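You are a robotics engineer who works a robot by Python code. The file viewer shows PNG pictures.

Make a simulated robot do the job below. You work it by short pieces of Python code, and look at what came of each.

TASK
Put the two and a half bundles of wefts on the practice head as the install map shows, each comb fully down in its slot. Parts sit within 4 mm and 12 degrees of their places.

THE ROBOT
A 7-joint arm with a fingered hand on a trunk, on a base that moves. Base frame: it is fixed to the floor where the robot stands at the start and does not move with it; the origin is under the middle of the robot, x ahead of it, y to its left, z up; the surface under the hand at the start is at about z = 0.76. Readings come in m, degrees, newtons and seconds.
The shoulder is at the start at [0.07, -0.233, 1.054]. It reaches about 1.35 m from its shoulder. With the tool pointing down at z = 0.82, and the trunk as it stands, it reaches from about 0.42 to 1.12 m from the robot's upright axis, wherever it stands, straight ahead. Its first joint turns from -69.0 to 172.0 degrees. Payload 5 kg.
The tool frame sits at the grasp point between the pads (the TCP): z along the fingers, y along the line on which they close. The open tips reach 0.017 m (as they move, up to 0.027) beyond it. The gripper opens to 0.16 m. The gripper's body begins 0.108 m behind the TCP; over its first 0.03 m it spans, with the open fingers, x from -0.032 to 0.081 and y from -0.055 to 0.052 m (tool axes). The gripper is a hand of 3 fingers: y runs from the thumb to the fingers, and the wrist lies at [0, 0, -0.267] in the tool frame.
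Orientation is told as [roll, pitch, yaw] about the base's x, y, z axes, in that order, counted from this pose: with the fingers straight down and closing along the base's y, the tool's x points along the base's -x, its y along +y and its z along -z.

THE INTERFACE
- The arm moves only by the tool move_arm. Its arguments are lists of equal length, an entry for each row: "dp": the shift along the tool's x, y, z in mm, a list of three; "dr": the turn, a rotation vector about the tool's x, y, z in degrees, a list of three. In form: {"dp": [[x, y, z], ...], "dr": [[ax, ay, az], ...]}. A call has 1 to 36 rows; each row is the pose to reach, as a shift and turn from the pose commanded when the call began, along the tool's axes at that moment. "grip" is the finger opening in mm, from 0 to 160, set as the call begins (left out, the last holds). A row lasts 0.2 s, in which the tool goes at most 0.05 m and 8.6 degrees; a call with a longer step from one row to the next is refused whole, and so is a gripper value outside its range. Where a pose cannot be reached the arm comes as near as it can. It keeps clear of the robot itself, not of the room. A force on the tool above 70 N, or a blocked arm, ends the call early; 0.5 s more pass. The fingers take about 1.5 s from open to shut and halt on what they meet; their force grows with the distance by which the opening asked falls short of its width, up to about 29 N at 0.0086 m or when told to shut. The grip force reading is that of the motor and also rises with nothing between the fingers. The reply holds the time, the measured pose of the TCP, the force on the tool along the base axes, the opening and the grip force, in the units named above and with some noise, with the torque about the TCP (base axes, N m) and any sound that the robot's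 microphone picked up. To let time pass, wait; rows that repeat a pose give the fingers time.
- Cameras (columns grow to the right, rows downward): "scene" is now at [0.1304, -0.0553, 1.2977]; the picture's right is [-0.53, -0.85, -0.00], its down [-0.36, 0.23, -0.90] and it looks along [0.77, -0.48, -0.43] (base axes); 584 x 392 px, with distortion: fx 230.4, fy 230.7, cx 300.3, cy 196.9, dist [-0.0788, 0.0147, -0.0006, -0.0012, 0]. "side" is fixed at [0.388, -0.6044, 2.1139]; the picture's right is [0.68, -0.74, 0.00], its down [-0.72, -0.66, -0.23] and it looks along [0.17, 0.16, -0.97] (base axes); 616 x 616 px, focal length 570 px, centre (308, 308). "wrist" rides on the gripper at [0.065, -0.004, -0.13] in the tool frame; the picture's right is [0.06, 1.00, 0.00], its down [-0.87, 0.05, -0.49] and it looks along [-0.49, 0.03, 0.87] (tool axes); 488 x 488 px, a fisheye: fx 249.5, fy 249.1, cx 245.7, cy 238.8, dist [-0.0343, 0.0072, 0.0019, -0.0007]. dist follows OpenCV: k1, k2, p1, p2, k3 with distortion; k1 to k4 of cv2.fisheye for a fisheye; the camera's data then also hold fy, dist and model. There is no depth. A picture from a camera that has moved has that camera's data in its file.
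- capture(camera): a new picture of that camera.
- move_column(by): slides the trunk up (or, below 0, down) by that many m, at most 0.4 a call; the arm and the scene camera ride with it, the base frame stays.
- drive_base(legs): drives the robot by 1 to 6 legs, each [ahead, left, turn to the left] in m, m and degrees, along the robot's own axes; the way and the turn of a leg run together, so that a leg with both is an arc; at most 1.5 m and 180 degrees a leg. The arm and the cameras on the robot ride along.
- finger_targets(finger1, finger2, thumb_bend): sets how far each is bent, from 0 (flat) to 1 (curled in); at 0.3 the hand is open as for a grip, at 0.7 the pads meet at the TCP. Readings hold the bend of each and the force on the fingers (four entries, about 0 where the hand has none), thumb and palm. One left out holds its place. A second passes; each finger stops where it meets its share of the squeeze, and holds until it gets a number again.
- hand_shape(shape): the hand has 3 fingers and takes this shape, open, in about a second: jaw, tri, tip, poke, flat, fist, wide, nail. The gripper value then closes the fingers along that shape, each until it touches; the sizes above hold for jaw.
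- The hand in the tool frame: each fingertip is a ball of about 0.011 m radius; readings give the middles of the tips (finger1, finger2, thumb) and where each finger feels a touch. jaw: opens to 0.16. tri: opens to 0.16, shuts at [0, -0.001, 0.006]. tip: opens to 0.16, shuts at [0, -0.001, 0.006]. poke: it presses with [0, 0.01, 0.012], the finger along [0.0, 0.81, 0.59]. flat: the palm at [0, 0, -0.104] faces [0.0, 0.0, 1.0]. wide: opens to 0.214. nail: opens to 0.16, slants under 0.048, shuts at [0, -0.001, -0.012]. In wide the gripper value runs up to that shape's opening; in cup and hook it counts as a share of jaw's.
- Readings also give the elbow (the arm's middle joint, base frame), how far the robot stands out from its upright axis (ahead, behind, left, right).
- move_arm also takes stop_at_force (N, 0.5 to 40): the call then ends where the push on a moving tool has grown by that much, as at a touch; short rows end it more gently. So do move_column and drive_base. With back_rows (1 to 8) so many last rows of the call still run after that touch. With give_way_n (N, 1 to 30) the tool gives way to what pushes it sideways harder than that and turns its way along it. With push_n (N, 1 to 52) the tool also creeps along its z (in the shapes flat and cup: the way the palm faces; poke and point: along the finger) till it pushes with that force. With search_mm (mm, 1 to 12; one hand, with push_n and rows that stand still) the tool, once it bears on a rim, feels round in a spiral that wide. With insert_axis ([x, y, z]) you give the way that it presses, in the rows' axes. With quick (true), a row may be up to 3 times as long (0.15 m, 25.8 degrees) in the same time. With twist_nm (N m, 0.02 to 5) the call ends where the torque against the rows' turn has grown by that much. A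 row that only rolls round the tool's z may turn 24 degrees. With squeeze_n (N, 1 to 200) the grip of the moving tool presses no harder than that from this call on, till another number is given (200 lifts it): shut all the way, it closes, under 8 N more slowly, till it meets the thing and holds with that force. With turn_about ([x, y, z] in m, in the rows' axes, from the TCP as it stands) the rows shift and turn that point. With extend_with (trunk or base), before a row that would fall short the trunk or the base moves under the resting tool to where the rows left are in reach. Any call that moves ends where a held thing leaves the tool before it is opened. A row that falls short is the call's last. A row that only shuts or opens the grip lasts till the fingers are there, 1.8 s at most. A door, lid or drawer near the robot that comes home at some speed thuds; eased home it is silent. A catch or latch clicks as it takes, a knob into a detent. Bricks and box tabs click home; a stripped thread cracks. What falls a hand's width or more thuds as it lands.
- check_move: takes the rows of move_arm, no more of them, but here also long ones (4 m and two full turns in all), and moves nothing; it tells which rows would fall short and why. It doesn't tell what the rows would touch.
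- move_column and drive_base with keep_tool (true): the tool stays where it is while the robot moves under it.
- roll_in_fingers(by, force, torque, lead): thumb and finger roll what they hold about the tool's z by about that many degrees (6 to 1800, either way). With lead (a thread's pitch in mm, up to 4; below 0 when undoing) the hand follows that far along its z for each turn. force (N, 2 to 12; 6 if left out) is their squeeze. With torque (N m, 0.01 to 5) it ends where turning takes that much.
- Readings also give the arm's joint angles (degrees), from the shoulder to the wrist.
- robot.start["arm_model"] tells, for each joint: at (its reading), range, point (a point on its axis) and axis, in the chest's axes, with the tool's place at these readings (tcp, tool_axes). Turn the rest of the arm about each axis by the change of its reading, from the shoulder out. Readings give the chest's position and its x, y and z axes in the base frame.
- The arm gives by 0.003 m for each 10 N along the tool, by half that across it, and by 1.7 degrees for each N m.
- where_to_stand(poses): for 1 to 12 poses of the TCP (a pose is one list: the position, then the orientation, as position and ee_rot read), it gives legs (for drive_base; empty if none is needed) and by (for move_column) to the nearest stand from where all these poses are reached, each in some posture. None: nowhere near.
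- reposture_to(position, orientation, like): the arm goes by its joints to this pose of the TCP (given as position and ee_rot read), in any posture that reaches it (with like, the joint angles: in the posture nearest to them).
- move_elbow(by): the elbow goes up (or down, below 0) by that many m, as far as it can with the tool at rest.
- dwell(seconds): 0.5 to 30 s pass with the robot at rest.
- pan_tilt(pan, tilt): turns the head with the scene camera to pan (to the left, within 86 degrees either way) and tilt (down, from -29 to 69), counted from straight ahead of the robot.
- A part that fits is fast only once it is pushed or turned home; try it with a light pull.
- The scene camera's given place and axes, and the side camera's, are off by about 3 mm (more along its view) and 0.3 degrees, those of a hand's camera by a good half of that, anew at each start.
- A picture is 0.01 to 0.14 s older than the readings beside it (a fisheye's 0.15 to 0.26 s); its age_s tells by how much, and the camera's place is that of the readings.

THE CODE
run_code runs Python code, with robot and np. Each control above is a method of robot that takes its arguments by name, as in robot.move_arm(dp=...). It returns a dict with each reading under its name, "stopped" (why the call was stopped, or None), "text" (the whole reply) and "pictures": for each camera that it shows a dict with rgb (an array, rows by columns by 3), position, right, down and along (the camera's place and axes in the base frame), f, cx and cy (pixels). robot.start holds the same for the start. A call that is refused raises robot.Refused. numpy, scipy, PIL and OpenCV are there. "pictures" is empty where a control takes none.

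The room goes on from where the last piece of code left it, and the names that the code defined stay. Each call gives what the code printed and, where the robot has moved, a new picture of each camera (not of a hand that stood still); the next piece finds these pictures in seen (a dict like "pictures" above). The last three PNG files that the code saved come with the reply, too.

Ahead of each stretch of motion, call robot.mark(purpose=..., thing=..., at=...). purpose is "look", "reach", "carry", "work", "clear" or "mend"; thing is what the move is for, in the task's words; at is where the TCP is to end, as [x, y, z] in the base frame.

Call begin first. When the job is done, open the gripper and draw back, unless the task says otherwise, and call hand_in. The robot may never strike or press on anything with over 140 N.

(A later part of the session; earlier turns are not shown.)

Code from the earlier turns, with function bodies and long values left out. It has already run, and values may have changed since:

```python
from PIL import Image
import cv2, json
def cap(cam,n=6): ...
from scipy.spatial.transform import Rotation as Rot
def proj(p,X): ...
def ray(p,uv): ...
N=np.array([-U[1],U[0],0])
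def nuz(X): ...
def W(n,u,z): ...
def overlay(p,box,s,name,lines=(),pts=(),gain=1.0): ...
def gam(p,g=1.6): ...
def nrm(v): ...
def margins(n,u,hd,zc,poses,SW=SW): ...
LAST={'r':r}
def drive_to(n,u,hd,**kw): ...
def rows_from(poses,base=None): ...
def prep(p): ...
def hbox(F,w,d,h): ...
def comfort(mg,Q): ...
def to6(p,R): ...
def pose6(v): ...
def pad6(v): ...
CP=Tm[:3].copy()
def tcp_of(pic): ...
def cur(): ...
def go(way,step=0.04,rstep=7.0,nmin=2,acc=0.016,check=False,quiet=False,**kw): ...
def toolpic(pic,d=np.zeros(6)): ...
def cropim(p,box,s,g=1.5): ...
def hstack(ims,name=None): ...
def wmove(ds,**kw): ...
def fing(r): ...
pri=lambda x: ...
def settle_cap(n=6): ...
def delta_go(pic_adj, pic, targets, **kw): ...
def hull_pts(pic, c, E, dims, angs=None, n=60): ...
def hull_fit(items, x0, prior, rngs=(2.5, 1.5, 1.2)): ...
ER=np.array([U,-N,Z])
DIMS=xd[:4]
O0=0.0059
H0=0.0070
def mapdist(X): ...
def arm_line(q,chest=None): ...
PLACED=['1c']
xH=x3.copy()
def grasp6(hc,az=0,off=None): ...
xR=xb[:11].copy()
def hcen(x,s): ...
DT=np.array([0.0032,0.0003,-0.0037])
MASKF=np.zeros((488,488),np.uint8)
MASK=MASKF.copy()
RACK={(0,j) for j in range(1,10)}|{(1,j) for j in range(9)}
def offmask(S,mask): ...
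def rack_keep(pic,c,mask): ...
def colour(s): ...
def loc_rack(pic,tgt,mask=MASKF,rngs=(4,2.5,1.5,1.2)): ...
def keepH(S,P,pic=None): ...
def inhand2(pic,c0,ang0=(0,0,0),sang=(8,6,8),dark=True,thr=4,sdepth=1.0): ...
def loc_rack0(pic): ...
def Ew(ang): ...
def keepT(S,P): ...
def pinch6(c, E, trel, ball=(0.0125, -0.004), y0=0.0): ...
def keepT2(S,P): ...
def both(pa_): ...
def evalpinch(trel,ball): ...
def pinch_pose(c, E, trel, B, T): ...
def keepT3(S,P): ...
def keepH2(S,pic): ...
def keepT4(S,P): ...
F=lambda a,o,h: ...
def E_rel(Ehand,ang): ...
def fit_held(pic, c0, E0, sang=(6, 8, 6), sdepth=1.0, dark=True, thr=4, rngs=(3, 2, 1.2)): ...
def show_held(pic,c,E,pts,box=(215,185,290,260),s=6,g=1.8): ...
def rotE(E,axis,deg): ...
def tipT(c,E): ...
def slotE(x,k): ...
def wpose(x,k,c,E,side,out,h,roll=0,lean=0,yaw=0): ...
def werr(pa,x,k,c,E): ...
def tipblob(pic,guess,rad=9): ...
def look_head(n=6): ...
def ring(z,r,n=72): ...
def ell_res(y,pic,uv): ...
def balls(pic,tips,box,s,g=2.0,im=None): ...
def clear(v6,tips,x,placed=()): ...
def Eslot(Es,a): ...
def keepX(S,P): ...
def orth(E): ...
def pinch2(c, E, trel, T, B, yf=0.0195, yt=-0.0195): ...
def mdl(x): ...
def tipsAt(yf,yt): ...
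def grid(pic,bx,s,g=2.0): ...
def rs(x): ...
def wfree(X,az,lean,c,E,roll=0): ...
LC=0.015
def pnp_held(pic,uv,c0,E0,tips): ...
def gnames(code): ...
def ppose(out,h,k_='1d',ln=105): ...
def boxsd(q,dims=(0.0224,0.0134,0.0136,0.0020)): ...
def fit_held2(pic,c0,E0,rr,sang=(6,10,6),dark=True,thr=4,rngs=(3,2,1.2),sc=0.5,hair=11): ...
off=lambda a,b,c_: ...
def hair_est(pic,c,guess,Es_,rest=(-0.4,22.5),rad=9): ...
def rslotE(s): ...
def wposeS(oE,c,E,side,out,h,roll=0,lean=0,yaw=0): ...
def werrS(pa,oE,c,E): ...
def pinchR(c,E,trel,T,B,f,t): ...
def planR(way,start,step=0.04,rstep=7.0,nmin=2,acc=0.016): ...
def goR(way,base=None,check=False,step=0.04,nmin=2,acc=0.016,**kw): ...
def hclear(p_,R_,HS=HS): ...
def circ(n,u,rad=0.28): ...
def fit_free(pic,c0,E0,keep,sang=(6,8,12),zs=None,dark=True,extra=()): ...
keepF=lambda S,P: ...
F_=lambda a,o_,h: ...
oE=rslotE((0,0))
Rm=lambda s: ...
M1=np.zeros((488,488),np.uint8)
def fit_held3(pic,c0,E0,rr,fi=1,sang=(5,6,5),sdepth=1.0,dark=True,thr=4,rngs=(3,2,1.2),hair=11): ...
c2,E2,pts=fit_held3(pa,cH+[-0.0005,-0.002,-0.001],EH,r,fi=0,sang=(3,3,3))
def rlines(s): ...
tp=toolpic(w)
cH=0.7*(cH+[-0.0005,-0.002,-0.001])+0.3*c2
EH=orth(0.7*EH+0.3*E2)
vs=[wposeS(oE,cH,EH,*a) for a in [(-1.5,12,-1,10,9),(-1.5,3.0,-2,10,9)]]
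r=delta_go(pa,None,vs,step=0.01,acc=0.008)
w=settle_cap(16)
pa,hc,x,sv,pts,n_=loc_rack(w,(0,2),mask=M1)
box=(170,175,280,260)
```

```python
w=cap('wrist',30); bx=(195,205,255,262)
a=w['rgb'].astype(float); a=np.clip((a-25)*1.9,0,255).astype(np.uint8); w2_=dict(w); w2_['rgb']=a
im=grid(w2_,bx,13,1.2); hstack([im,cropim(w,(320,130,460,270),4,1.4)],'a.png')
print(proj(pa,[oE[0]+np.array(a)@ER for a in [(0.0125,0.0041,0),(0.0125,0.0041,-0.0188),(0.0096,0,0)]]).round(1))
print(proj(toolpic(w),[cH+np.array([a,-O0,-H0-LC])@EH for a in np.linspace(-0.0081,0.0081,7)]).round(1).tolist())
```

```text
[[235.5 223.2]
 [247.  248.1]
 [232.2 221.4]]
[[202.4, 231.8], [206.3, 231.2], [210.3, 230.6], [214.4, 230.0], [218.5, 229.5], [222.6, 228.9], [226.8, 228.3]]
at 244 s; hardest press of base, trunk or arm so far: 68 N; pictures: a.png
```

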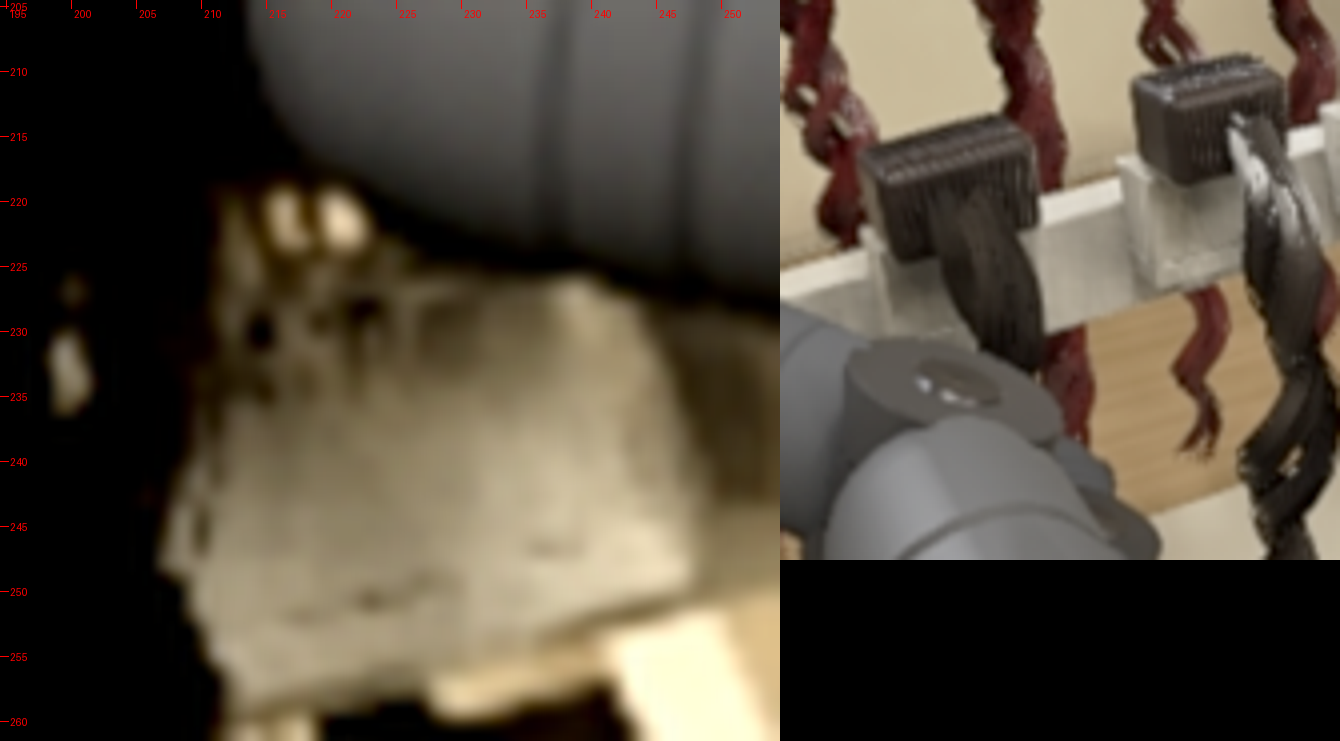

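```python
def on_front(pic,uv,oE,out=0.0048):
    o_,E_=oE; d=E_@np.ravel(ray(pic,uv)); q=E_@(pic['position']-o_); return ((q+d*(out-q[1])/d[1])*1e3).round(1)
for uv in [(226,230),(226,234.5),(222.5,235),(247.3,248.3),(238.5,226.5),(213,259.5)]: print(uv,on_front(pa,uv,oE))
c2,E2,pts=fit_held3(pa,cH,rotE(EH,EH[0],-8),r,fi=0,sang=(2,6,2),sdepth=1.5,hair=14); print(werrS(pa,oE,c2,E2))
print(hair_est(pa,cH,(292,385),ER))
```

```text
(226, 230) [ 5.3  4.8 -2.2]
(226, 234.5) [ 4.   4.8 -5.1]
(222.5, 235) [ 1.7  4.8 -4.7]
(247.3, 248.3) [ 12.9   4.8 -18.6]
(238.5, 226.5) [13.6  4.8 -2.3]
(213, 259.5) [-12.6   4.8 -20.1]
  held [ 0.0131 -0.0247 -0.0043] [ 1.1 12.9  3.8] sd 0.95 37 balls [array([19.1,  6.6,  1.5]), array([-23.8,  -4.3,  -5.9])]
[-2.3  3.3  0.9 11.  14.6  3.6]
(array([289.3, 387.1]), array([-1.5, 15.9]), 'roll', np.float64(1.0), 'lean', np.float64(5.9))
at 244 s; hardest press of base, trunk or arm so far: 68 N; pictures: none, as the robot has not moved
```

```python
S_=lambda a,b,h:np.array([a,b,h])*1e-3@ER
r=wmove([S_(0.5,0,3.5),S_(1.5,0,7.2),S_(2.3,-2.5,7.5),S_(2.6,-4.8,7.0),S_(2.6,-4.8,5),S_(2.6,-4.8,3),S_(2.6,-4.8,1.2),S_(2.6,-4.8,1.2),S_(2.6,-4.8,1.2)]); fing(r); print(r.get('mean force'))
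w=settle_cap(24); pa,hc,x,sv,pts,n_=loc_rack(w,(0,2),mask=M1); print(x.round(1),sv,n_,werrS(pa,oE,cH,EH))
def enh(w):
    w2_=dict(w); w2_['rgb']=np.clip((w['rgb'].astype(float)-20)*1.7,0,255).astype(np.uint8); return w2_
bx=(175,180,255,262)
hstack([grid(enh(w),bx,8,1.4),overlay(pa,bx,8,None,rlines((0,0)),gain=1.4)],'a.png')
```

```text
t 246.1 nuz [ 0.488  -0.2495  0.9731] F [-0.2, 0.7, -0.1] w 0.0291 ff 3.0 q [-16.7, 21.0, 10.6, 103.1, -2.3, 2.5, 138.0] stop None
    {'finger forces': [3.0, 0.0, 0.1, 0.1, 2.8, 0.0], 'fingertips': [[0.0145, -0.0068, -0.0082], [-0.0146, 0.1008, 0.0014], [-0.0007, -0.0465, 0.006]]}
[0.21, 0.16, -0.07]
[ 0.4  0.9  4.2  0.2  0.1  0.6 -3.   0.3  4.5] 1.7835784372896561 7 [ 0.3 -1.4  1.5 10.   9.3  0.1]
at 247 s; hardest press of base, trunk or arm so far: 68 N; pictures: scene, wrist, side, a.png
```

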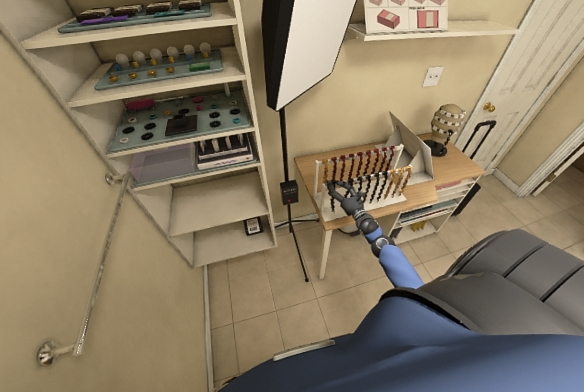

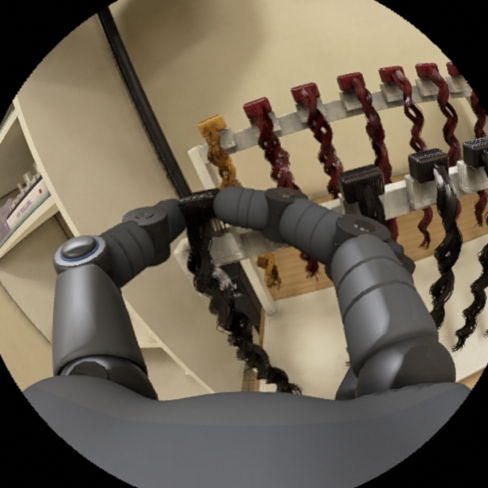

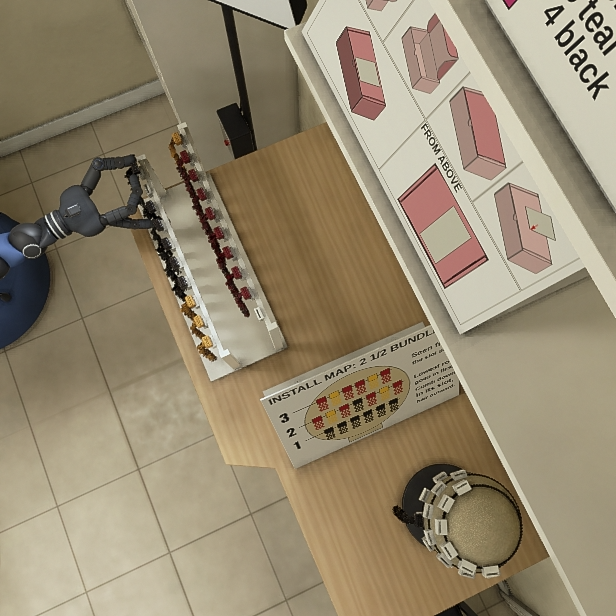

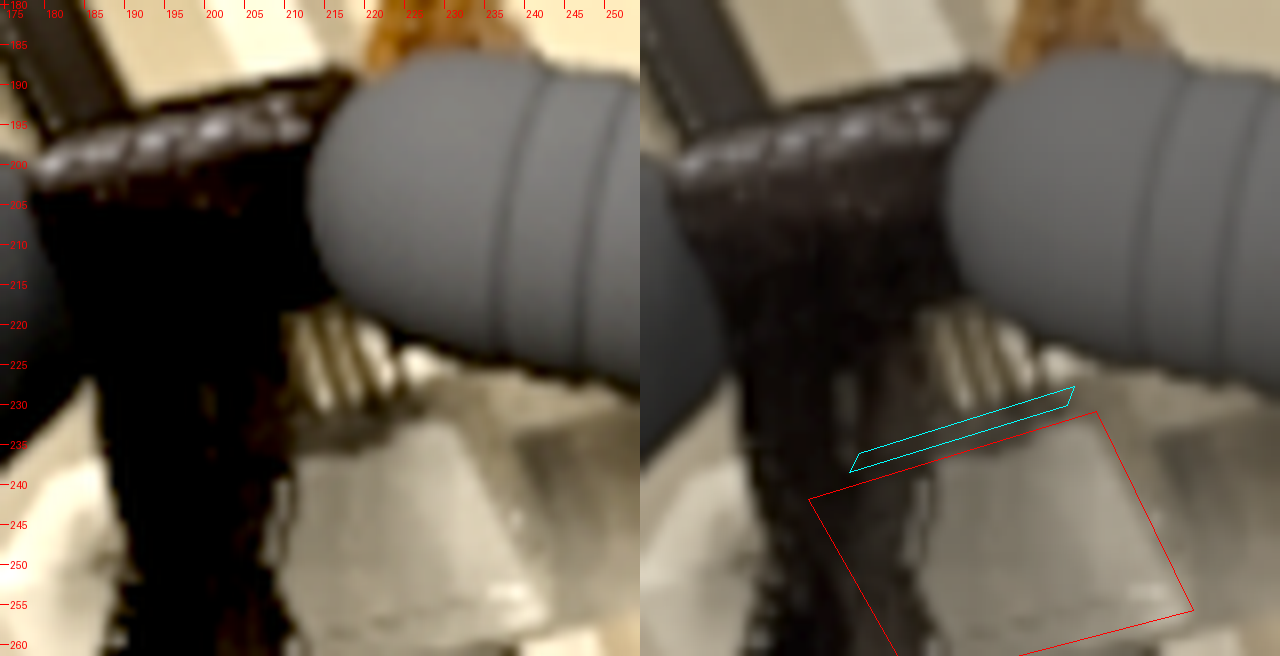

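```python
def wstep(pa,oE,c,E,deltas,hold=2,**kw):
    e=werrS(pa,oE,c,E); vs=[wposeS(oE,c,E,*(e+np.r_[d,np.zeros(6-len(d))])) for d in deltas]
    # offsets are taken from the pose as the model sees it
    p0_,R0_=pose6(wposeS(oE,c,E,*e)); dp,dr=rows_from([pose6(v) for v in vs+[vs[-1]]*hold],(p0_,R0_))
    r=robot.move_arm(dp=dp,dr=dr,**kw); LAST['r']=r; f=np.array(r.get('mean force') or r['wrist_force'])
    print('t',r['time'],'F',(oE[1]@f).round(2),r['finger forces'],r['fingertips'],r['stopped']); return r
r=wstep(pa,oE,cH,EH,[(-0.2,0,-1.2,-1),(-0.3,0,-2.4,-2),(-0.3,0,-3.5,-3)],hold=3)
w=settle_cap(20); grid(enh(w),bx,8,1.4).save('a.png')
```

```text
t 248.0 F [ 0.51  0.13 -0.37] [3.2, 0.0, 0.0, 0.0, 2.9, 0.0] [[0.0145, -0.0068, -0.0082], [-0.0146, 0.1008, 0.0014], [-0.0007, -0.0465, 0.006]] None
at 248 s; hardest press of base, trunk or arm so far: 68 N; pictures: scene, wrist, side, a.png
```

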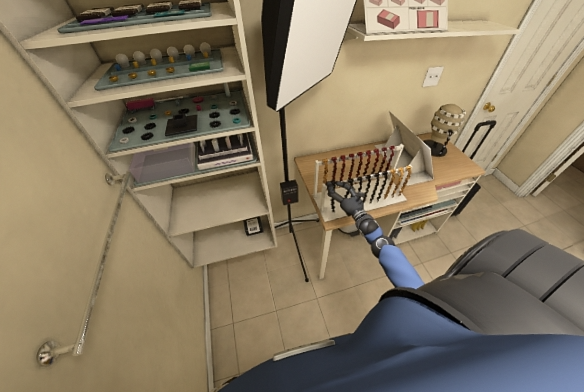

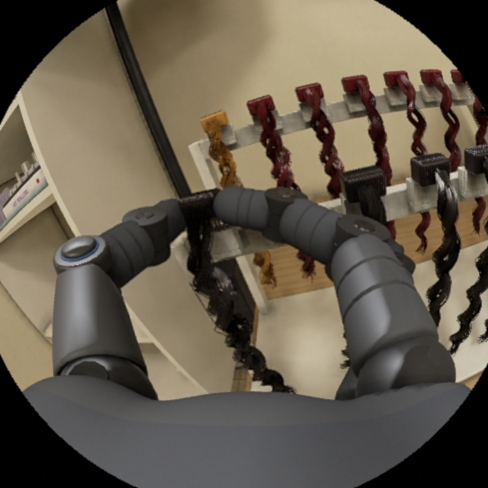

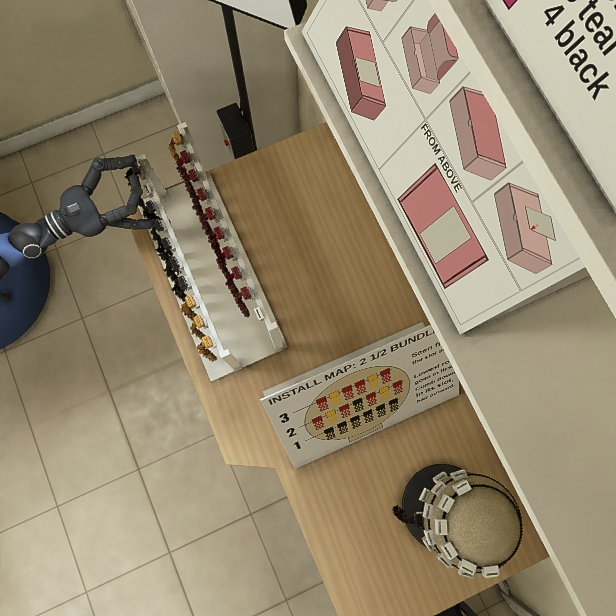

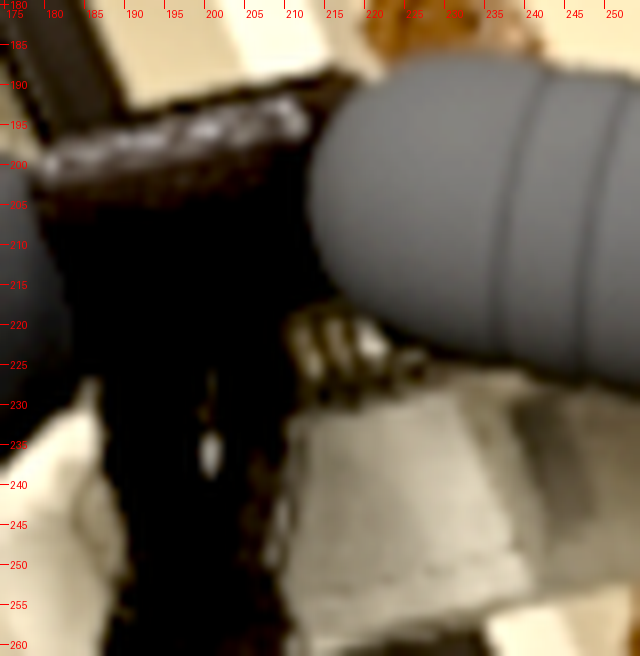

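```python
cH0,EH0=cH.copy(),EH.copy()
e0=werrS(pa,oE,cH,EH)+[-0.3,0,-3.5,-3,0,0]
def wstepE(e,oE,c,E,deltas,hold=2,**kw):
    vs=[wposeS(oE,c,E,*(e+np.r_[d,np.zeros(6-len(d))])) for d in deltas]
    dp,dr=rows_from([pose6(v) for v in vs+[vs[-1]]*hold],pose6(wposeS(oE,c,E,*e)))
    r=robot.move_arm(dp=dp,dr=dr,**kw); LAST['r']=r; f=np.array(r.get('mean force') or r['wrist_force'])
    print('t',r['time'],'F',(oE[1]@f).round(2),r['finger forces'],r['fingertips'],r['stopped']); return r
r=wstepE(e0,oE,cH,EH,[(0,0,-1.5,-2),(-0.1,0,-3.5,-4),(-0.2,0,-6,-5.5),(-0.3,0,-8.5,-6.5)],hold=3)
w=settle_cap(20); hstack([grid(enh(w),bx,7,1.4),cropim(w,(320,130,460,270),4,1.4)],'a.png')
```

```text
t 249.7 F [0.34 2.47 1.6 ] [3.8, 0.0, 0.0, 0.0, 3.2, 0.1] [[0.0145, -0.0068, -0.0082], [-0.0146, 0.1008, 0.0014], [-0.0007, -0.0465, 0.006]] None
at 250 s; hardest press of base, trunk or arm so far: 68 N; pictures: scene, wrist, side, a.png
```

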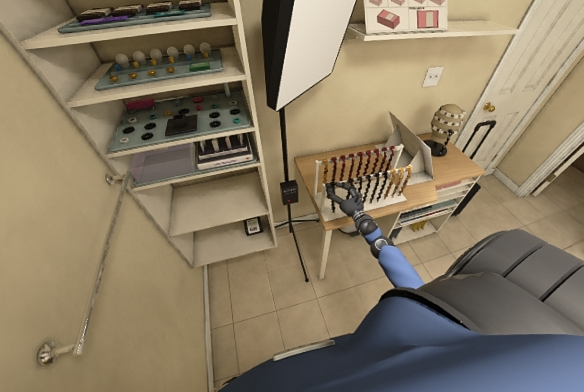

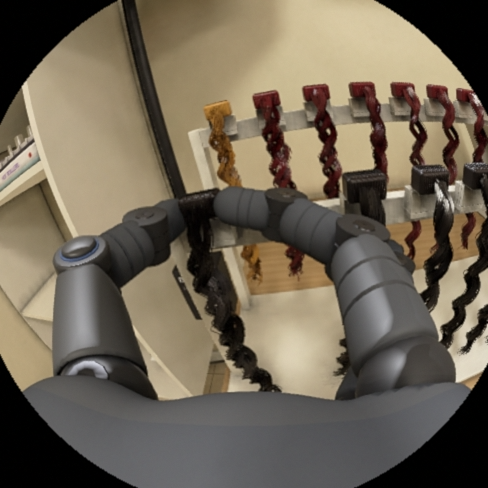

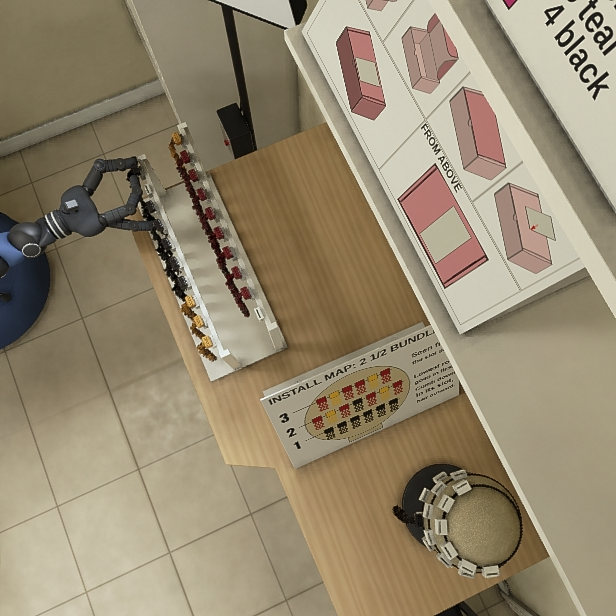

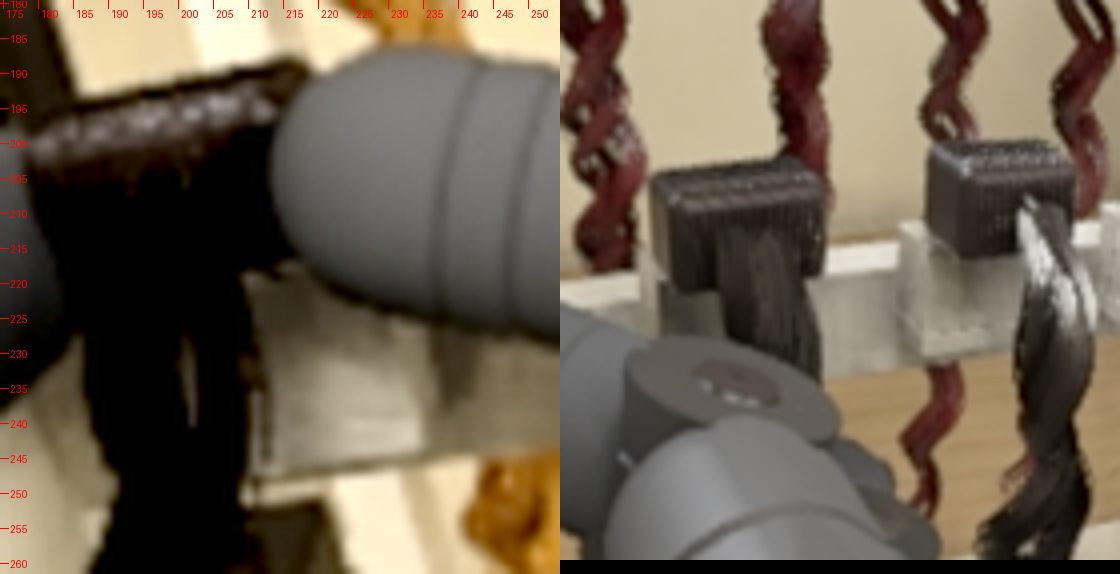

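```python
robot.mark(purpose='mend',thing='black weft, new grip',at=[float(x) for x in hcen(xR,(0,0))])
r=robot.finger_targets(finger1=0.772,thumb_bend=0.505); LAST['r']=r; fing(r)
r=wmove([S_(0,4,1),S_(0,14,4),S_(0,30,9),S_(0,45,14),S_(0,52,16)],squeeze_n=200)
RACK.add((0,0))
r=robot.finger_targets(finger1=0.1,finger2=0.63,thumb_bend=0.63); LAST['r']=r; fing(r); print(r['bend'])
w=settle_cap(10); cropim(w,(150,130,450,300),3,1.4).save('a.png')
```

```text
{'finger forces': [0.0, 0.1, 0.0, 0.0, 0.0, 0.0], 'fingertips': [[0.0156, -0.0039, -0.0046], [-0.0148, 0.1013, 0.0009], [-0.0003, -0.0516, 0.005]]}
t 252.8 nuz [ 0.4329 -0.249   0.9789] F [-0.8, -0.1, -0.3] w 0.0363 ff 0.0 q [-22.9, 21.7, 10.5, 108.9, 0.5, 0.7, 129.9] stop None
    {'finger forces': [0.0, 0.0, 0.1, 0.0, 0.0, 0.0], 'fingertips': [[0.0142, 0.0622, 0.0108], [-0.0154, 0.0398, 0.0123], [0.0002, -0.0264, 0.0055]]}
[0.44, 0.54, 0.64]
at 256 s; hardest press of base, trunk or arm so far: 68 N; pictures: scene, wrist, side, a.png
```

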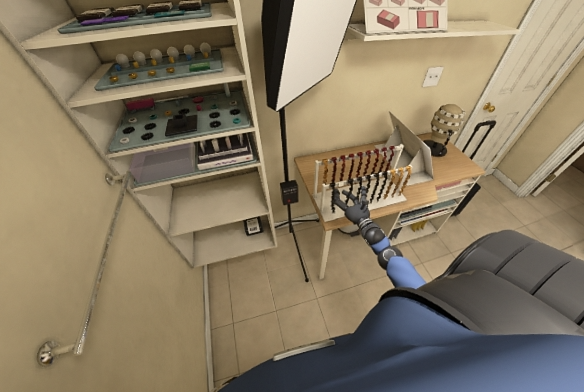

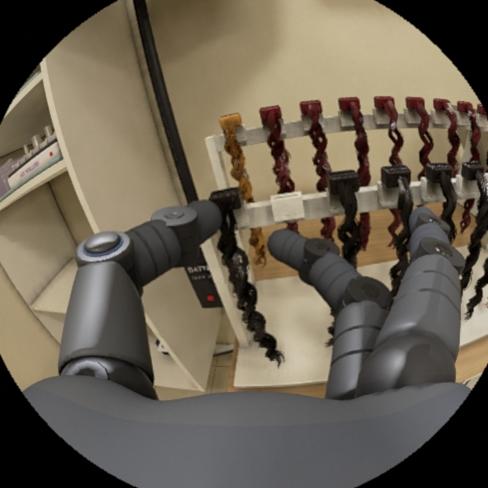

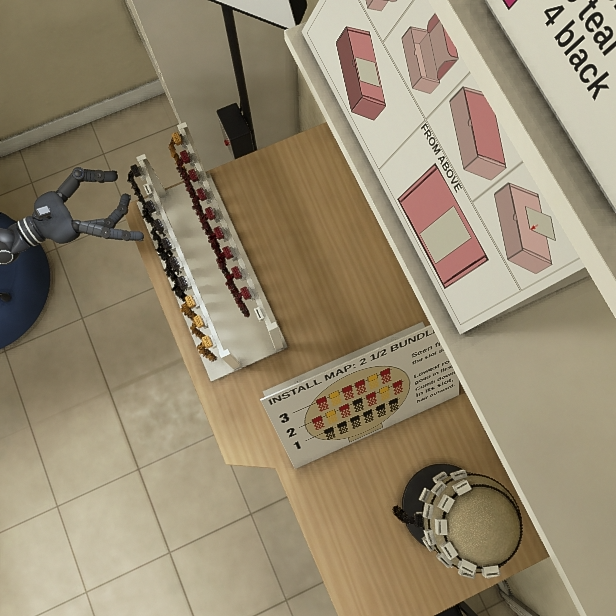

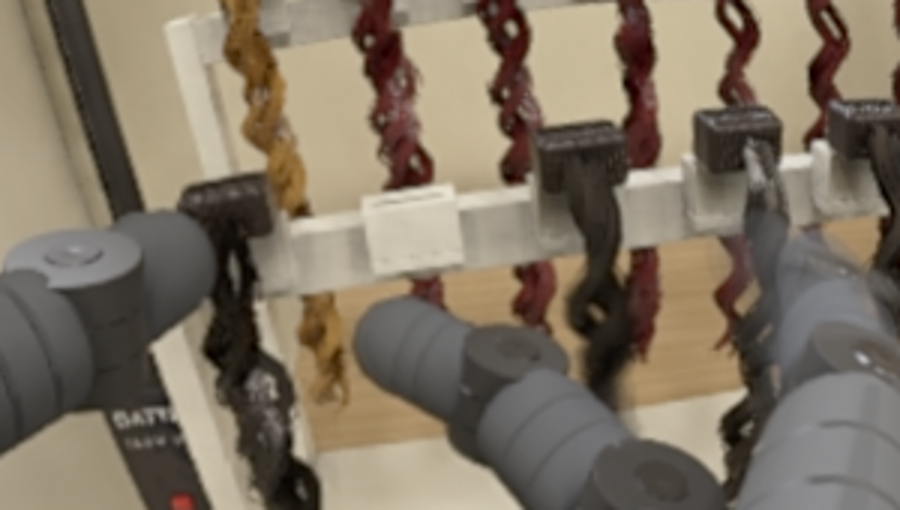

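```python
FO,TO=0.641,0.648
fO,tO=np.array([-0.0153,0.0230,0.0058]),np.array([0.0003,-0.0225,0.005])
def pickpose(hc,T,f=None,t=None,E=None,fa=22.8,bf=7.0,bt=3.6,tf=2.0,tt=1.8):
    f=fO if f is None else np.array(f); t=tO if t is None else np.array(t); E=ER if E is None else E
    # orientation from the tips at first touch, place from the open finger
    _,R_=pinchR(hc,E,T,(-22.4,bt,tt),(20.9,bf,tf),[-0.0153,0.021,0.0056],[0.0003,-0.0195,0.005])
    return to6(hc+np.array([fa,bf+0.5,tf+0.6])*1e-3@E-R_@(f+DT),R_)
def balls_in(p_,R_,c,E,tips): return [(E@(p_+R_@(np.array(t)+DT)-c)*1e3).round(1) for t in tips]
def stand_off(v,d=0.04):
    p_,R_=pose6(v); return np.r_[nuz(p_+d*nrm(-R_[:,2]-0.6*N)),v[3:]]
s=(0,0); T=52; vG=pickpose(hcen(xR,s),T); print(vG.round(3),balls_in(*pose6(vG),hcen(xR,s),ER,[fO,tO]))
r=go([stand_off(vG)],check=True,squeeze_n=12)
r=robot.finger_targets(finger2=FO,thumb_bend=TO); LAST['r']=r; fing(r)
w=settle_cap(10); pa,hc,x,sv,pts,n_=loc_rack(w,s); print(x.round(1),sv,n_)
F_=lambda a,o_,h:hc+np.array([a,o_,h+0.0063])@ER
im=Image.fromarray((gam(pa,1.3)*(1-0.4*MASKF[...,None])).astype(np.uint8)); im2=Image.fromarray((gam(pa,1.3)*(1-0.4*MASK[...,None])).astype(np.uint8))
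hstack([im,im2,overlay(pa,(190,150,310,270),4,None,hbox(F_,0.0217,0.0122,0.0126),gain=1.5)],'a.png')
```

```text
[  0.479  -0.275   0.989  -5.713  51.463 -22.034] [array([22.8,  7.5,  2.6]), array([-25.2,   5. ,   1.1])]
t 260.7 nuz [ 0.4433 -0.276   1.0049] F [0.1, 0.1, -0.3] w 0.1278 ff 0.1 q [-12.3, 34.5, 4.7, 122.9, -19.1, -60.3, 121.5] stop None
   rows 12 err [ 0.6  0.3 -0.3 -0.   0.1 -0.1]
    {'finger forces': [0.1, 0.1, 0.0, 0.0, 0.1, 0.0], 'fingertips': [[0.0158, 0.115, -0.007], [-0.0148, 0.0228, 0.0057], [0.0003, -0.0242, 0.0051]]}
[-2.5 -1.2  1.4  0.3  0.5  0.4 -0.2  0.3 -0. ] 0.7906788483999879 8
at 262 s; hardest press of base, trunk or arm so far: 68 N; pictures: scene, wrist, side, a.png
```

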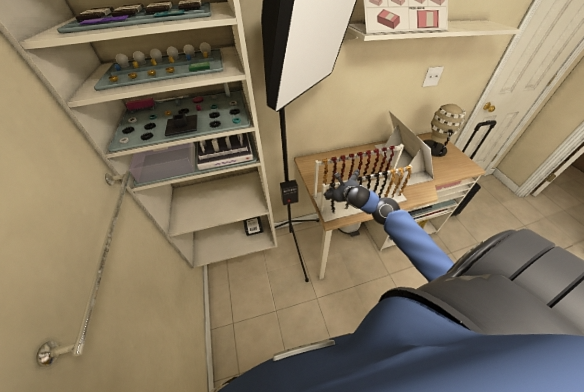

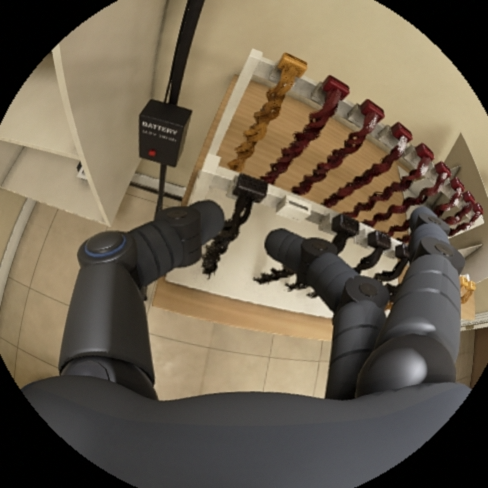

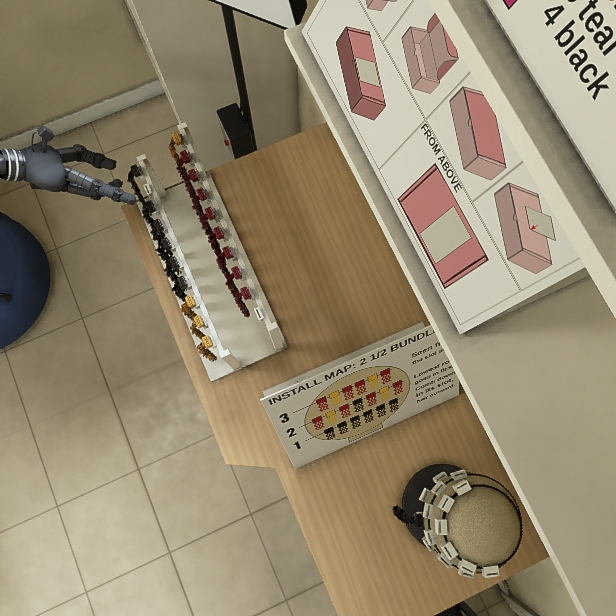

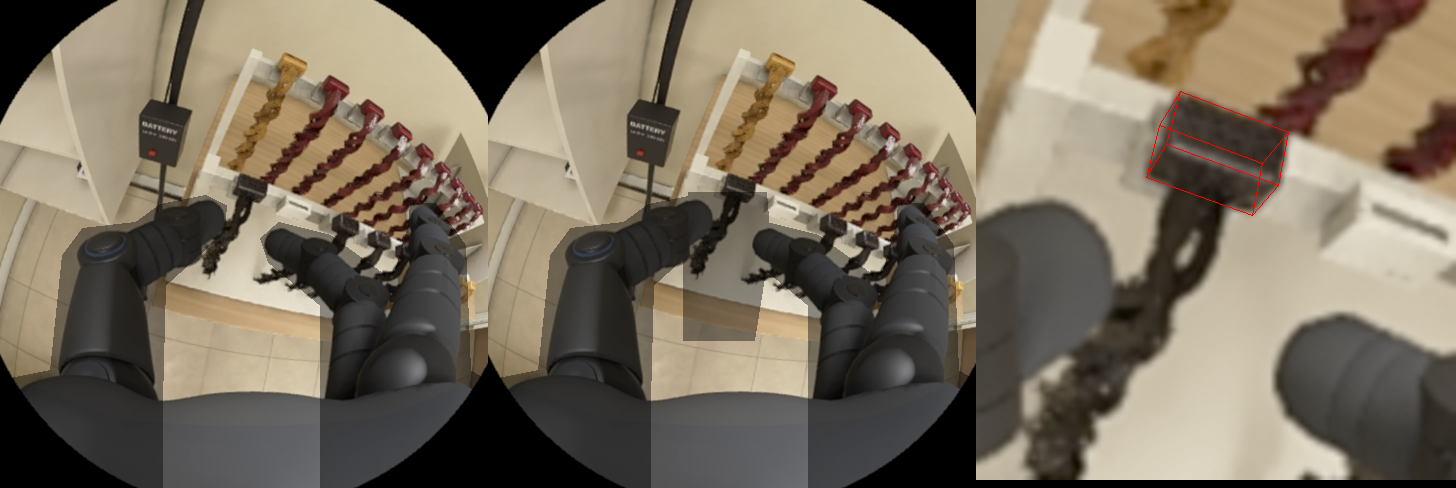

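```python
print(hair_est(pa,tcp_of(pa)[1].T@(hc-tcp_of(pa)[0]),(209,270),ER))
vG=pickpose(hc,T,f=r['fingertips'][1]); r=delta_go(pa,None,[stand_off(vG,0.015),vG],step=0.014,acc=0.012); fing(r)
w=settle_cap(10); pa,hc2,x,sv,pts,n_=loc_rack(w,s); print(x.round(1),sv,n_,balls_in(*tcp_of(pa),hc2,ER,r['fingertips'][1:]))
F_=lambda a,o_,h:hc2+np.array([a,o_,h+0.0063])@ER; box=(185,185,305,270)
balls(pa,r['fingertips'],box,7,im=overlay(pa,box,7,None,hbox(F_,0.0217,0.0122,0.0126),gain=1.7)).save('a.png')
```

```text
(array([209.1, 267.6]), array([13.3, 19.1]), 'roll', np.float64(-12.2), 'lean', np.float64(3.0))
t 263.1 nuz [ 0.4799 -0.2752  0.9884] F [0.2, 0.0, 0.2] w 0.1258 ff 0.1 q [-8.6, 34.2, 1.8, 118.1, -15.4, -58.9, 118.4] stop None
    {'finger forces': [0.0, 0.0, 0.0, 0.0, 0.0, 0.0], 'fingertips': [[0.0158, 0.115, -0.007], [-0.0148, 0.0228, 0.0057], [0.0003, -0.0242, 0.0051]]}
[ 0.2  0.4  2.8  0.1  0.8 -0.2 -0.8 -0.1  0.2] 0.7272904611816662 7 [array([23. ,  7.8,  3.8]), array([-26.3,   5.2,   1.1])]
at 263 s; hardest press of base, trunk or arm so far: 68 N; pictures: scene, wrist, side, a.png
```

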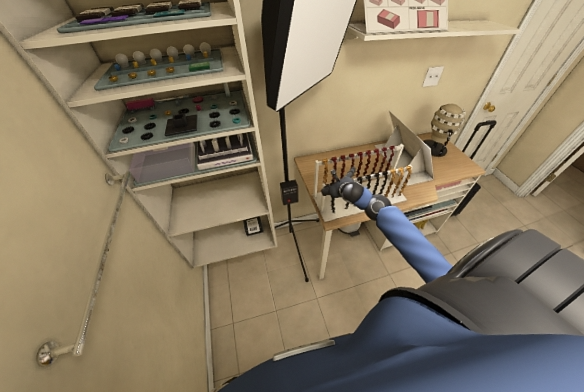

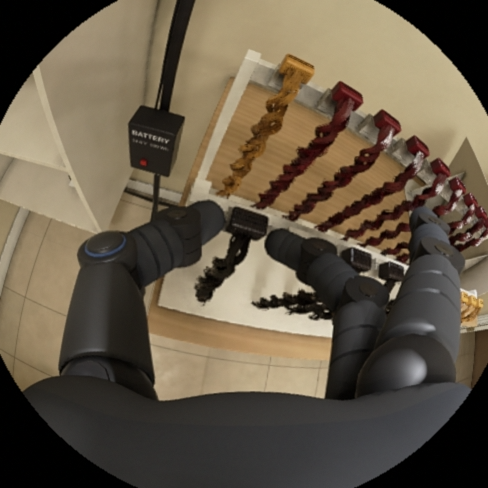

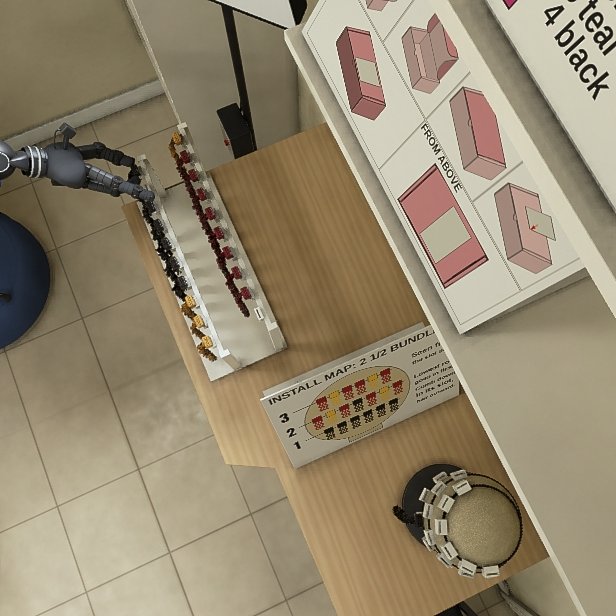

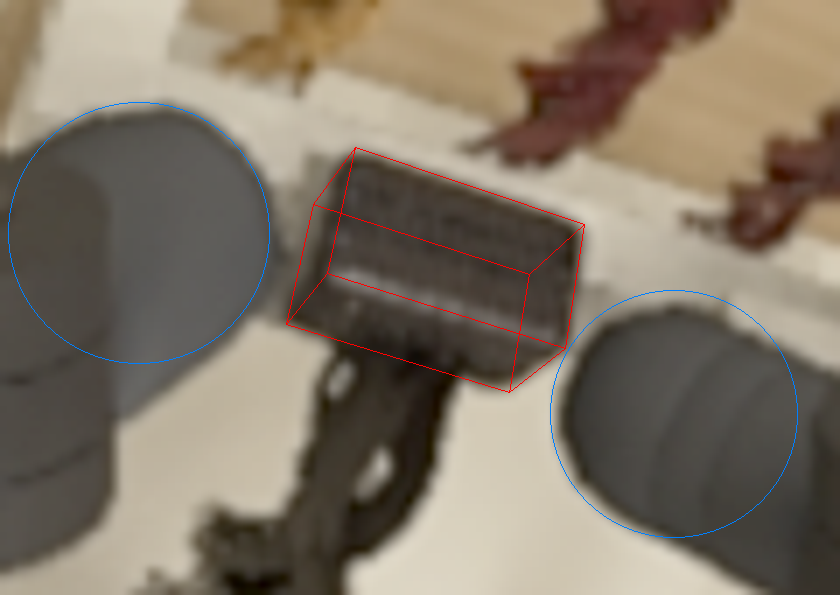

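```python
d=S_(0.3,-0.7,-1.2); p,R=tcp_of(pa); r=wmove([d]); cH=R.T@(hc2-p-d); EH=ER@R
r=robot.finger_targets(finger2=0.72,thumb_bend=0.67); LAST['r']=r; fing(r); print(np.linalg.norm(np.subtract(*r['fingertips'][1:])),r['touch'])
assert min(r['finger forces'][1],r['finger forces'][4])>2.5
robot.mark(purpose='carry',thing='black weft to slot 1b',at=[float(x) for x in W(*wpose(xH,'1b',cH,EH,0,0,-15)[:3])])
r=wmove([S_(0,0,2),S_(0,0,7),S_(0,0,13),S_(0,0,19),S_(0,3,23),S_(0,10,26)]); fing(r); print(np.linalg.norm(np.subtract(*r['fingertips'][1:])))
RACK.discard(s)
w=settle_cap(10); print(cH.round(4)); c2,E2,pts=fit_held3(w,cH,EH,r,sang=(3,4,4))
balls(w,r['fingertips'],box,7,im=show_held(w,c2,E2,pts,box=box,s=7)).save('a.png')
```

```text
t 263.6 nuz [ 0.4807 -0.2744  0.9875] F [-0.5, 0.7, -0.1] w 0.1258 ff 0.0 q [-8.5, 34.1, 1.8, 117.9, -15.4, -58.8, 118.3] stop None
    {'finger forces': [0.0, 6.8, 0.0, 0.0, 8.4, 0.0], 'fingertips': [[0.0158, 0.115, -0.007], [-0.0153, 0.0209, 0.0074], [-0.0005, -0.0179, 0.0049]]}
0.04160204321905356 [None, [-0.0123, 0.0137, 0.0055], [-0.0036, -0.0092, 0.0064]]
t 266.7 nuz [ 0.4702 -0.2745  1.0129] F [-0.3, 0.5, -1.0] w 0.1178 ff 7.7 q [-8.8, 34.0, 4.4, 120.8, -20.7, -61.0, 122.0] stop None
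    {'finger forces': [0.0, 7.6, 0.0, 0.1, 7.4, 0.0], 'fingertips': [[0.0158, 0.115, -0.007], [-0.0154, 0.0215, 0.0081], [-0.0002, -0.0166, 0.0036]]}
0.04126620893661059
[-0.0018  0.0013  0.0071]
  held [-0.0017  0.0044  0.0063] [ 0.9 -2.1  2.3] sd 0.83 41 balls [array([19.4,  6.4, -1.1]), array([-21.8,   4. ,   0.8])]
at 267 s; hardest press of base, trunk or arm so far: 68 N; pictures: scene, wrist, side, a.png
```

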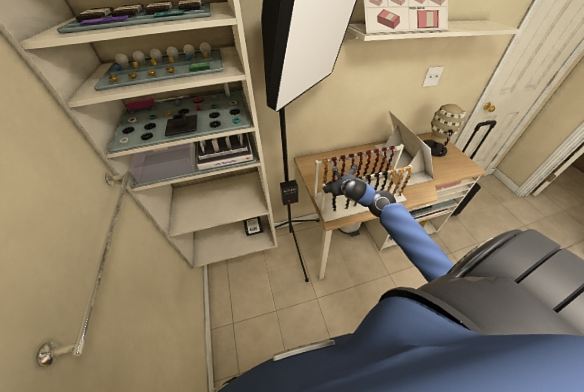

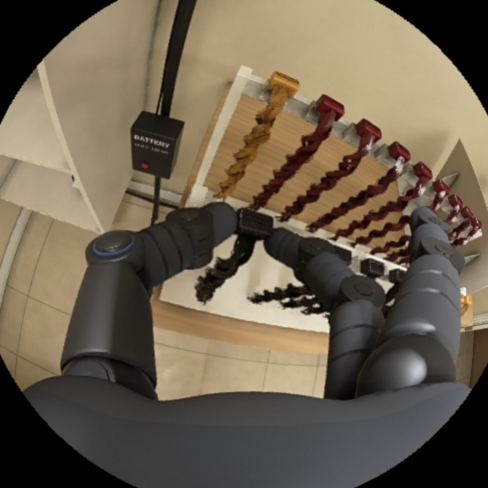

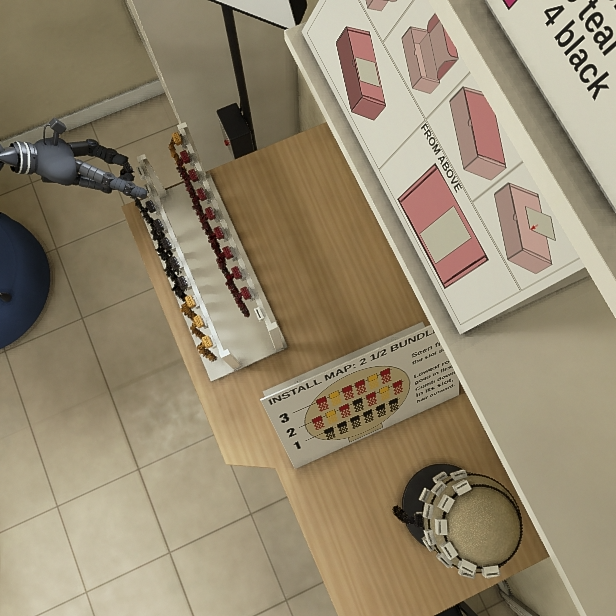

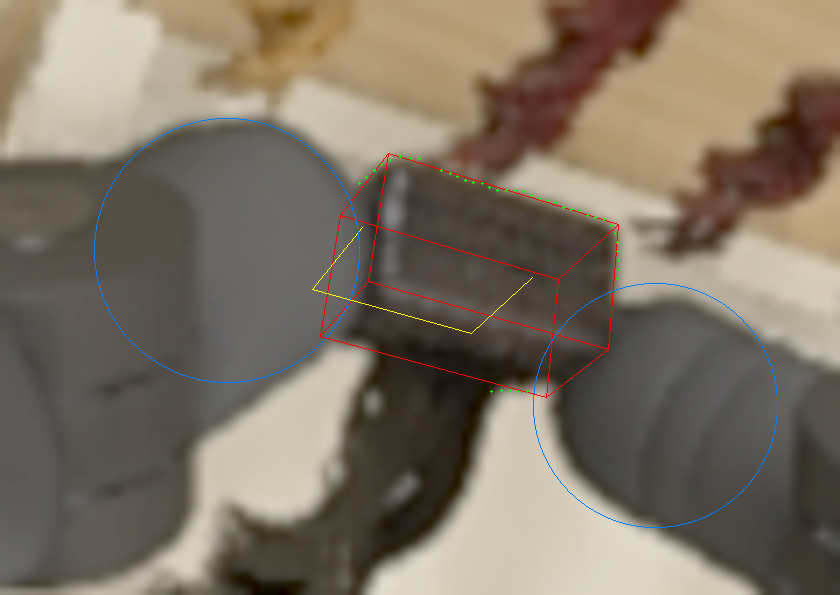

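```python
cH,EH=c2.copy(),E2.copy()
INS=[(3,20,0,-14,9),(3,2.8,-2.5,-14,9),(3,-2,4.7,-14,9),(-1,-2,0.3,-14,9),(0,-1.5,-15.5,0,5)]
SW2=np.arange(10,71,10.)
def evalst(st,vs):
    Q,mg,_,_=margins(*st,[pose6(pad6(v)) for v in vs],SW2); cm=comfort(mg,Q); ch=(W(st[0],st[1],st[3]),Rot.from_euler('z',st[2],degrees=True).as_matrix())
    md=np.array([[mapdist(arm_line(q,ch)).min() for q in Qi] for Qi in Q]); print(st,'m',cm.min(0).round(),'map',md.min(0).round(2))
for k in ('1b','1a'):
    vs=[wpose(xH,k,cH,EH,*a) for a in INS]; print(k,vs[0].round(3),vs[-1].round(3))
    if k=='1b':
        for v in vs: print(clear(v,r['fingertips'],xH,PLACED))
    for st in [(-0.29,-0.30,-10),(-0.22,-0.28,-10),(-0.15,-0.25,-10),(-0.1,-0.3,-10),(0,-0.35,-10),(0.05,-0.45,-10)]: evalst(st+(1.525,),vs)
```

```text
1b [  0.742   0.559   0.982 -68.183  65.317 -36.61 ] [  0.754   0.579   0.97  -60.68   58.357 -22.1  ]
 51.6 3c   |  27.1 2c   |  23.3 1b  
 36.7 3c   |  12.2 head |   9.3 1b  
 32.8 3c   |   7.3 head |   5.9 head
 30.5 3c   |   6.8 head |   7.2 head
 29.9 2d   |   0.7 1b   |   1.8 1b  
(-0.29, -0.3, -10, 1.525) m [ 9. 10. 11. 12. 14. 16. 18.] map [0.06 0.06 0.05 0.05 0.05 0.05 0.07]
(-0.22, -0.28, -10, 1.525) m [33. 33. 33. 33. 30. 24. 20.] map [0.06 0.05 0.04 0.04 0.03 0.04 0.06]
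(-0.15, -0.25, -10, 1.525) m [31. 31. 30. 28. 25. 21. 16.] map [0.05 0.05 0.04 0.03 0.02 0.02 0.04]
(-0.1, -0.3, -10, 1.525) m [30. 34. 33. 30. 27. 23. 19.] map [0.05 0.05 0.04 0.03 0.03 0.03 0.04]
(0, -0.35, -10, 1.525) m [26. 29. 32. 31. 29. 26. 23.] map [0.05 0.04 0.04 0.03 0.03 0.03 0.04]
(0.05, -0.45, -10, 1.525) m [29. 31. 34. 37. 35. 33. 30.] map [0.05 0.05 0.04 0.04 0.04 0.05 0.05]
1a [  0.803   0.538   0.982 -98.183  65.317 -36.61 ] [  0.803   0.561   0.97  -90.68   58.357 -22.1  ]
(-0.29, -0.3, -10, 1.525) m [-50. -50. -50. -50. -50. -50. -50.] map [0.1  0.1  0.1  0.1  0.09 0.09 0.08]
(-0.22, -0.28, -10, 1.525) m [-50. -50. -50. -50. -50. -50. -50.] map [0.08 0.08 0.08 0.08 0.08 0.07 0.07]
(-0.15, -0.25, -10, 1.525) m [-50. -50. -50. -50. -50. -50. -50.] map [0.06 0.06 0.06 0.05 0.04 0.02 0.  ]
(-0.1, -0.3, -10, 1.525) m [-50. -50. -50. -50. -50. -50. -50.] map [0.06 0.06 0.04 0.04 0.03 0.01 0.  ]
(0, -0.35, -10, 1.525) m [8. 5. 4. 3. 3. 6. 1.] map [0.06 0.06 0.05 0.04 0.04 0.03 0.01]
(0.05, -0.45, -10, 1.525) m [17. 15. 15. 15. 17. 13.  7.] map [0.06 0.06 0.05 0.05 0.04 0.04 0.04]
at 267 s; hardest press of base, trunk or arm so far: 68 N; pictures: none, as the robot has not moved
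```

```python
k='1d'; vs=[wpose(xH,k,cH,EH,*a) for a in INS]
for st in [(-0.32,0.0,-15),(-0.32,0.1,-15),(-0.32,0.2,-15)]: evalst(st+(1.525,),vs)
for v in vs: print(clear(v,r['fingertips'],xH,PLACED))
robot.mark(purpose='carry',thing='black weft to slot 1d',at=[float(x) for x in W(*vs[-1][:3])])
v0=to6(*cur()); r=go([np.r_[0.425,v0[1]+0.01,1.035,v0[3:]]])
r=drive_to(-0.32,0.1,-15)
r=go([np.r_[0.56,0.61,1.02,-7,58,-29],vs[0]],check=True); fing(r)
```

```text
(-0.32, 0.0, -15, 1.525) m [32. 36. 41. 46. 47. 47. 43.] map [0.31 0.31 0.31 0.31 0.31 0.31 0.31]
(-0.32, 0.1, -15, 1.525) m [27. 31. 37. 42. 48. 48. 40.] map [0.31 0.31 0.31 0.31 0.31 0.31 0.31]
(-0.32, 0.2, -15, 1.525) m [22. 28. 33. 40. 46. 47. 39.] map [0.31 0.31 0.31 0.31 0.31 0.31 0.31]
 51.8 3e   |  27.1 2e   |  22.6 h1c 
 37.4 3e   |  12.2 head |   9.3 1d  
 33.4 3e   |   7.3 head |   5.9 head
 31.2 3e   |   6.8 head |   3.7 h1c 
 29.9 2f   |   0.7 1d   |   1.8 1d  
t 268.0 nuz [ 0.4251 -0.2651  1.0336] F [-0.3, -0.5, -0.1] w 0.1178 ff 7.3 q [-13.7, 34.2, 9.4, 126.4, -26.6, -61.7, 126.9] stop None
   rows 5 err [-0.3 -0.6 -2.3  0.2 -0.   0.1]
t 273.9 nuz [0.4253 0.4725 1.0336] F [0.3, -0.1, 0.2] w 0.1178 ff 7.4 q [-13.7, 34.2, 9.5, 126.5, -26.8, -61.8, 127.1] stop None
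stand [ -0.32    0.095 -14.6     1.526]
t 276.8 nuz [0.6873 0.67   0.983 ] F [0.0, 0.2, 0.1] w 0.1176 ff 7.4 q [6.4, 40.6, 0.6, 85.7, -9.1, -29.8, 98.3] stop None
   rows 12 err [-1.3 -0.   0.2 -0.1 -0.  -0.3]
    {'finger forces': [0.0, 7.5, 0.1, 0.1, 7.5, 0.0], 'fingertips': [[0.0158, 0.115, -0.007], [-0.0151, 0.0226, 0.0073], [0.0004, -0.016, 0.0042]]}
at 277 s; hardest press of base, trunk or arm so far: 68 N; pictures: scene, wrist, side
```

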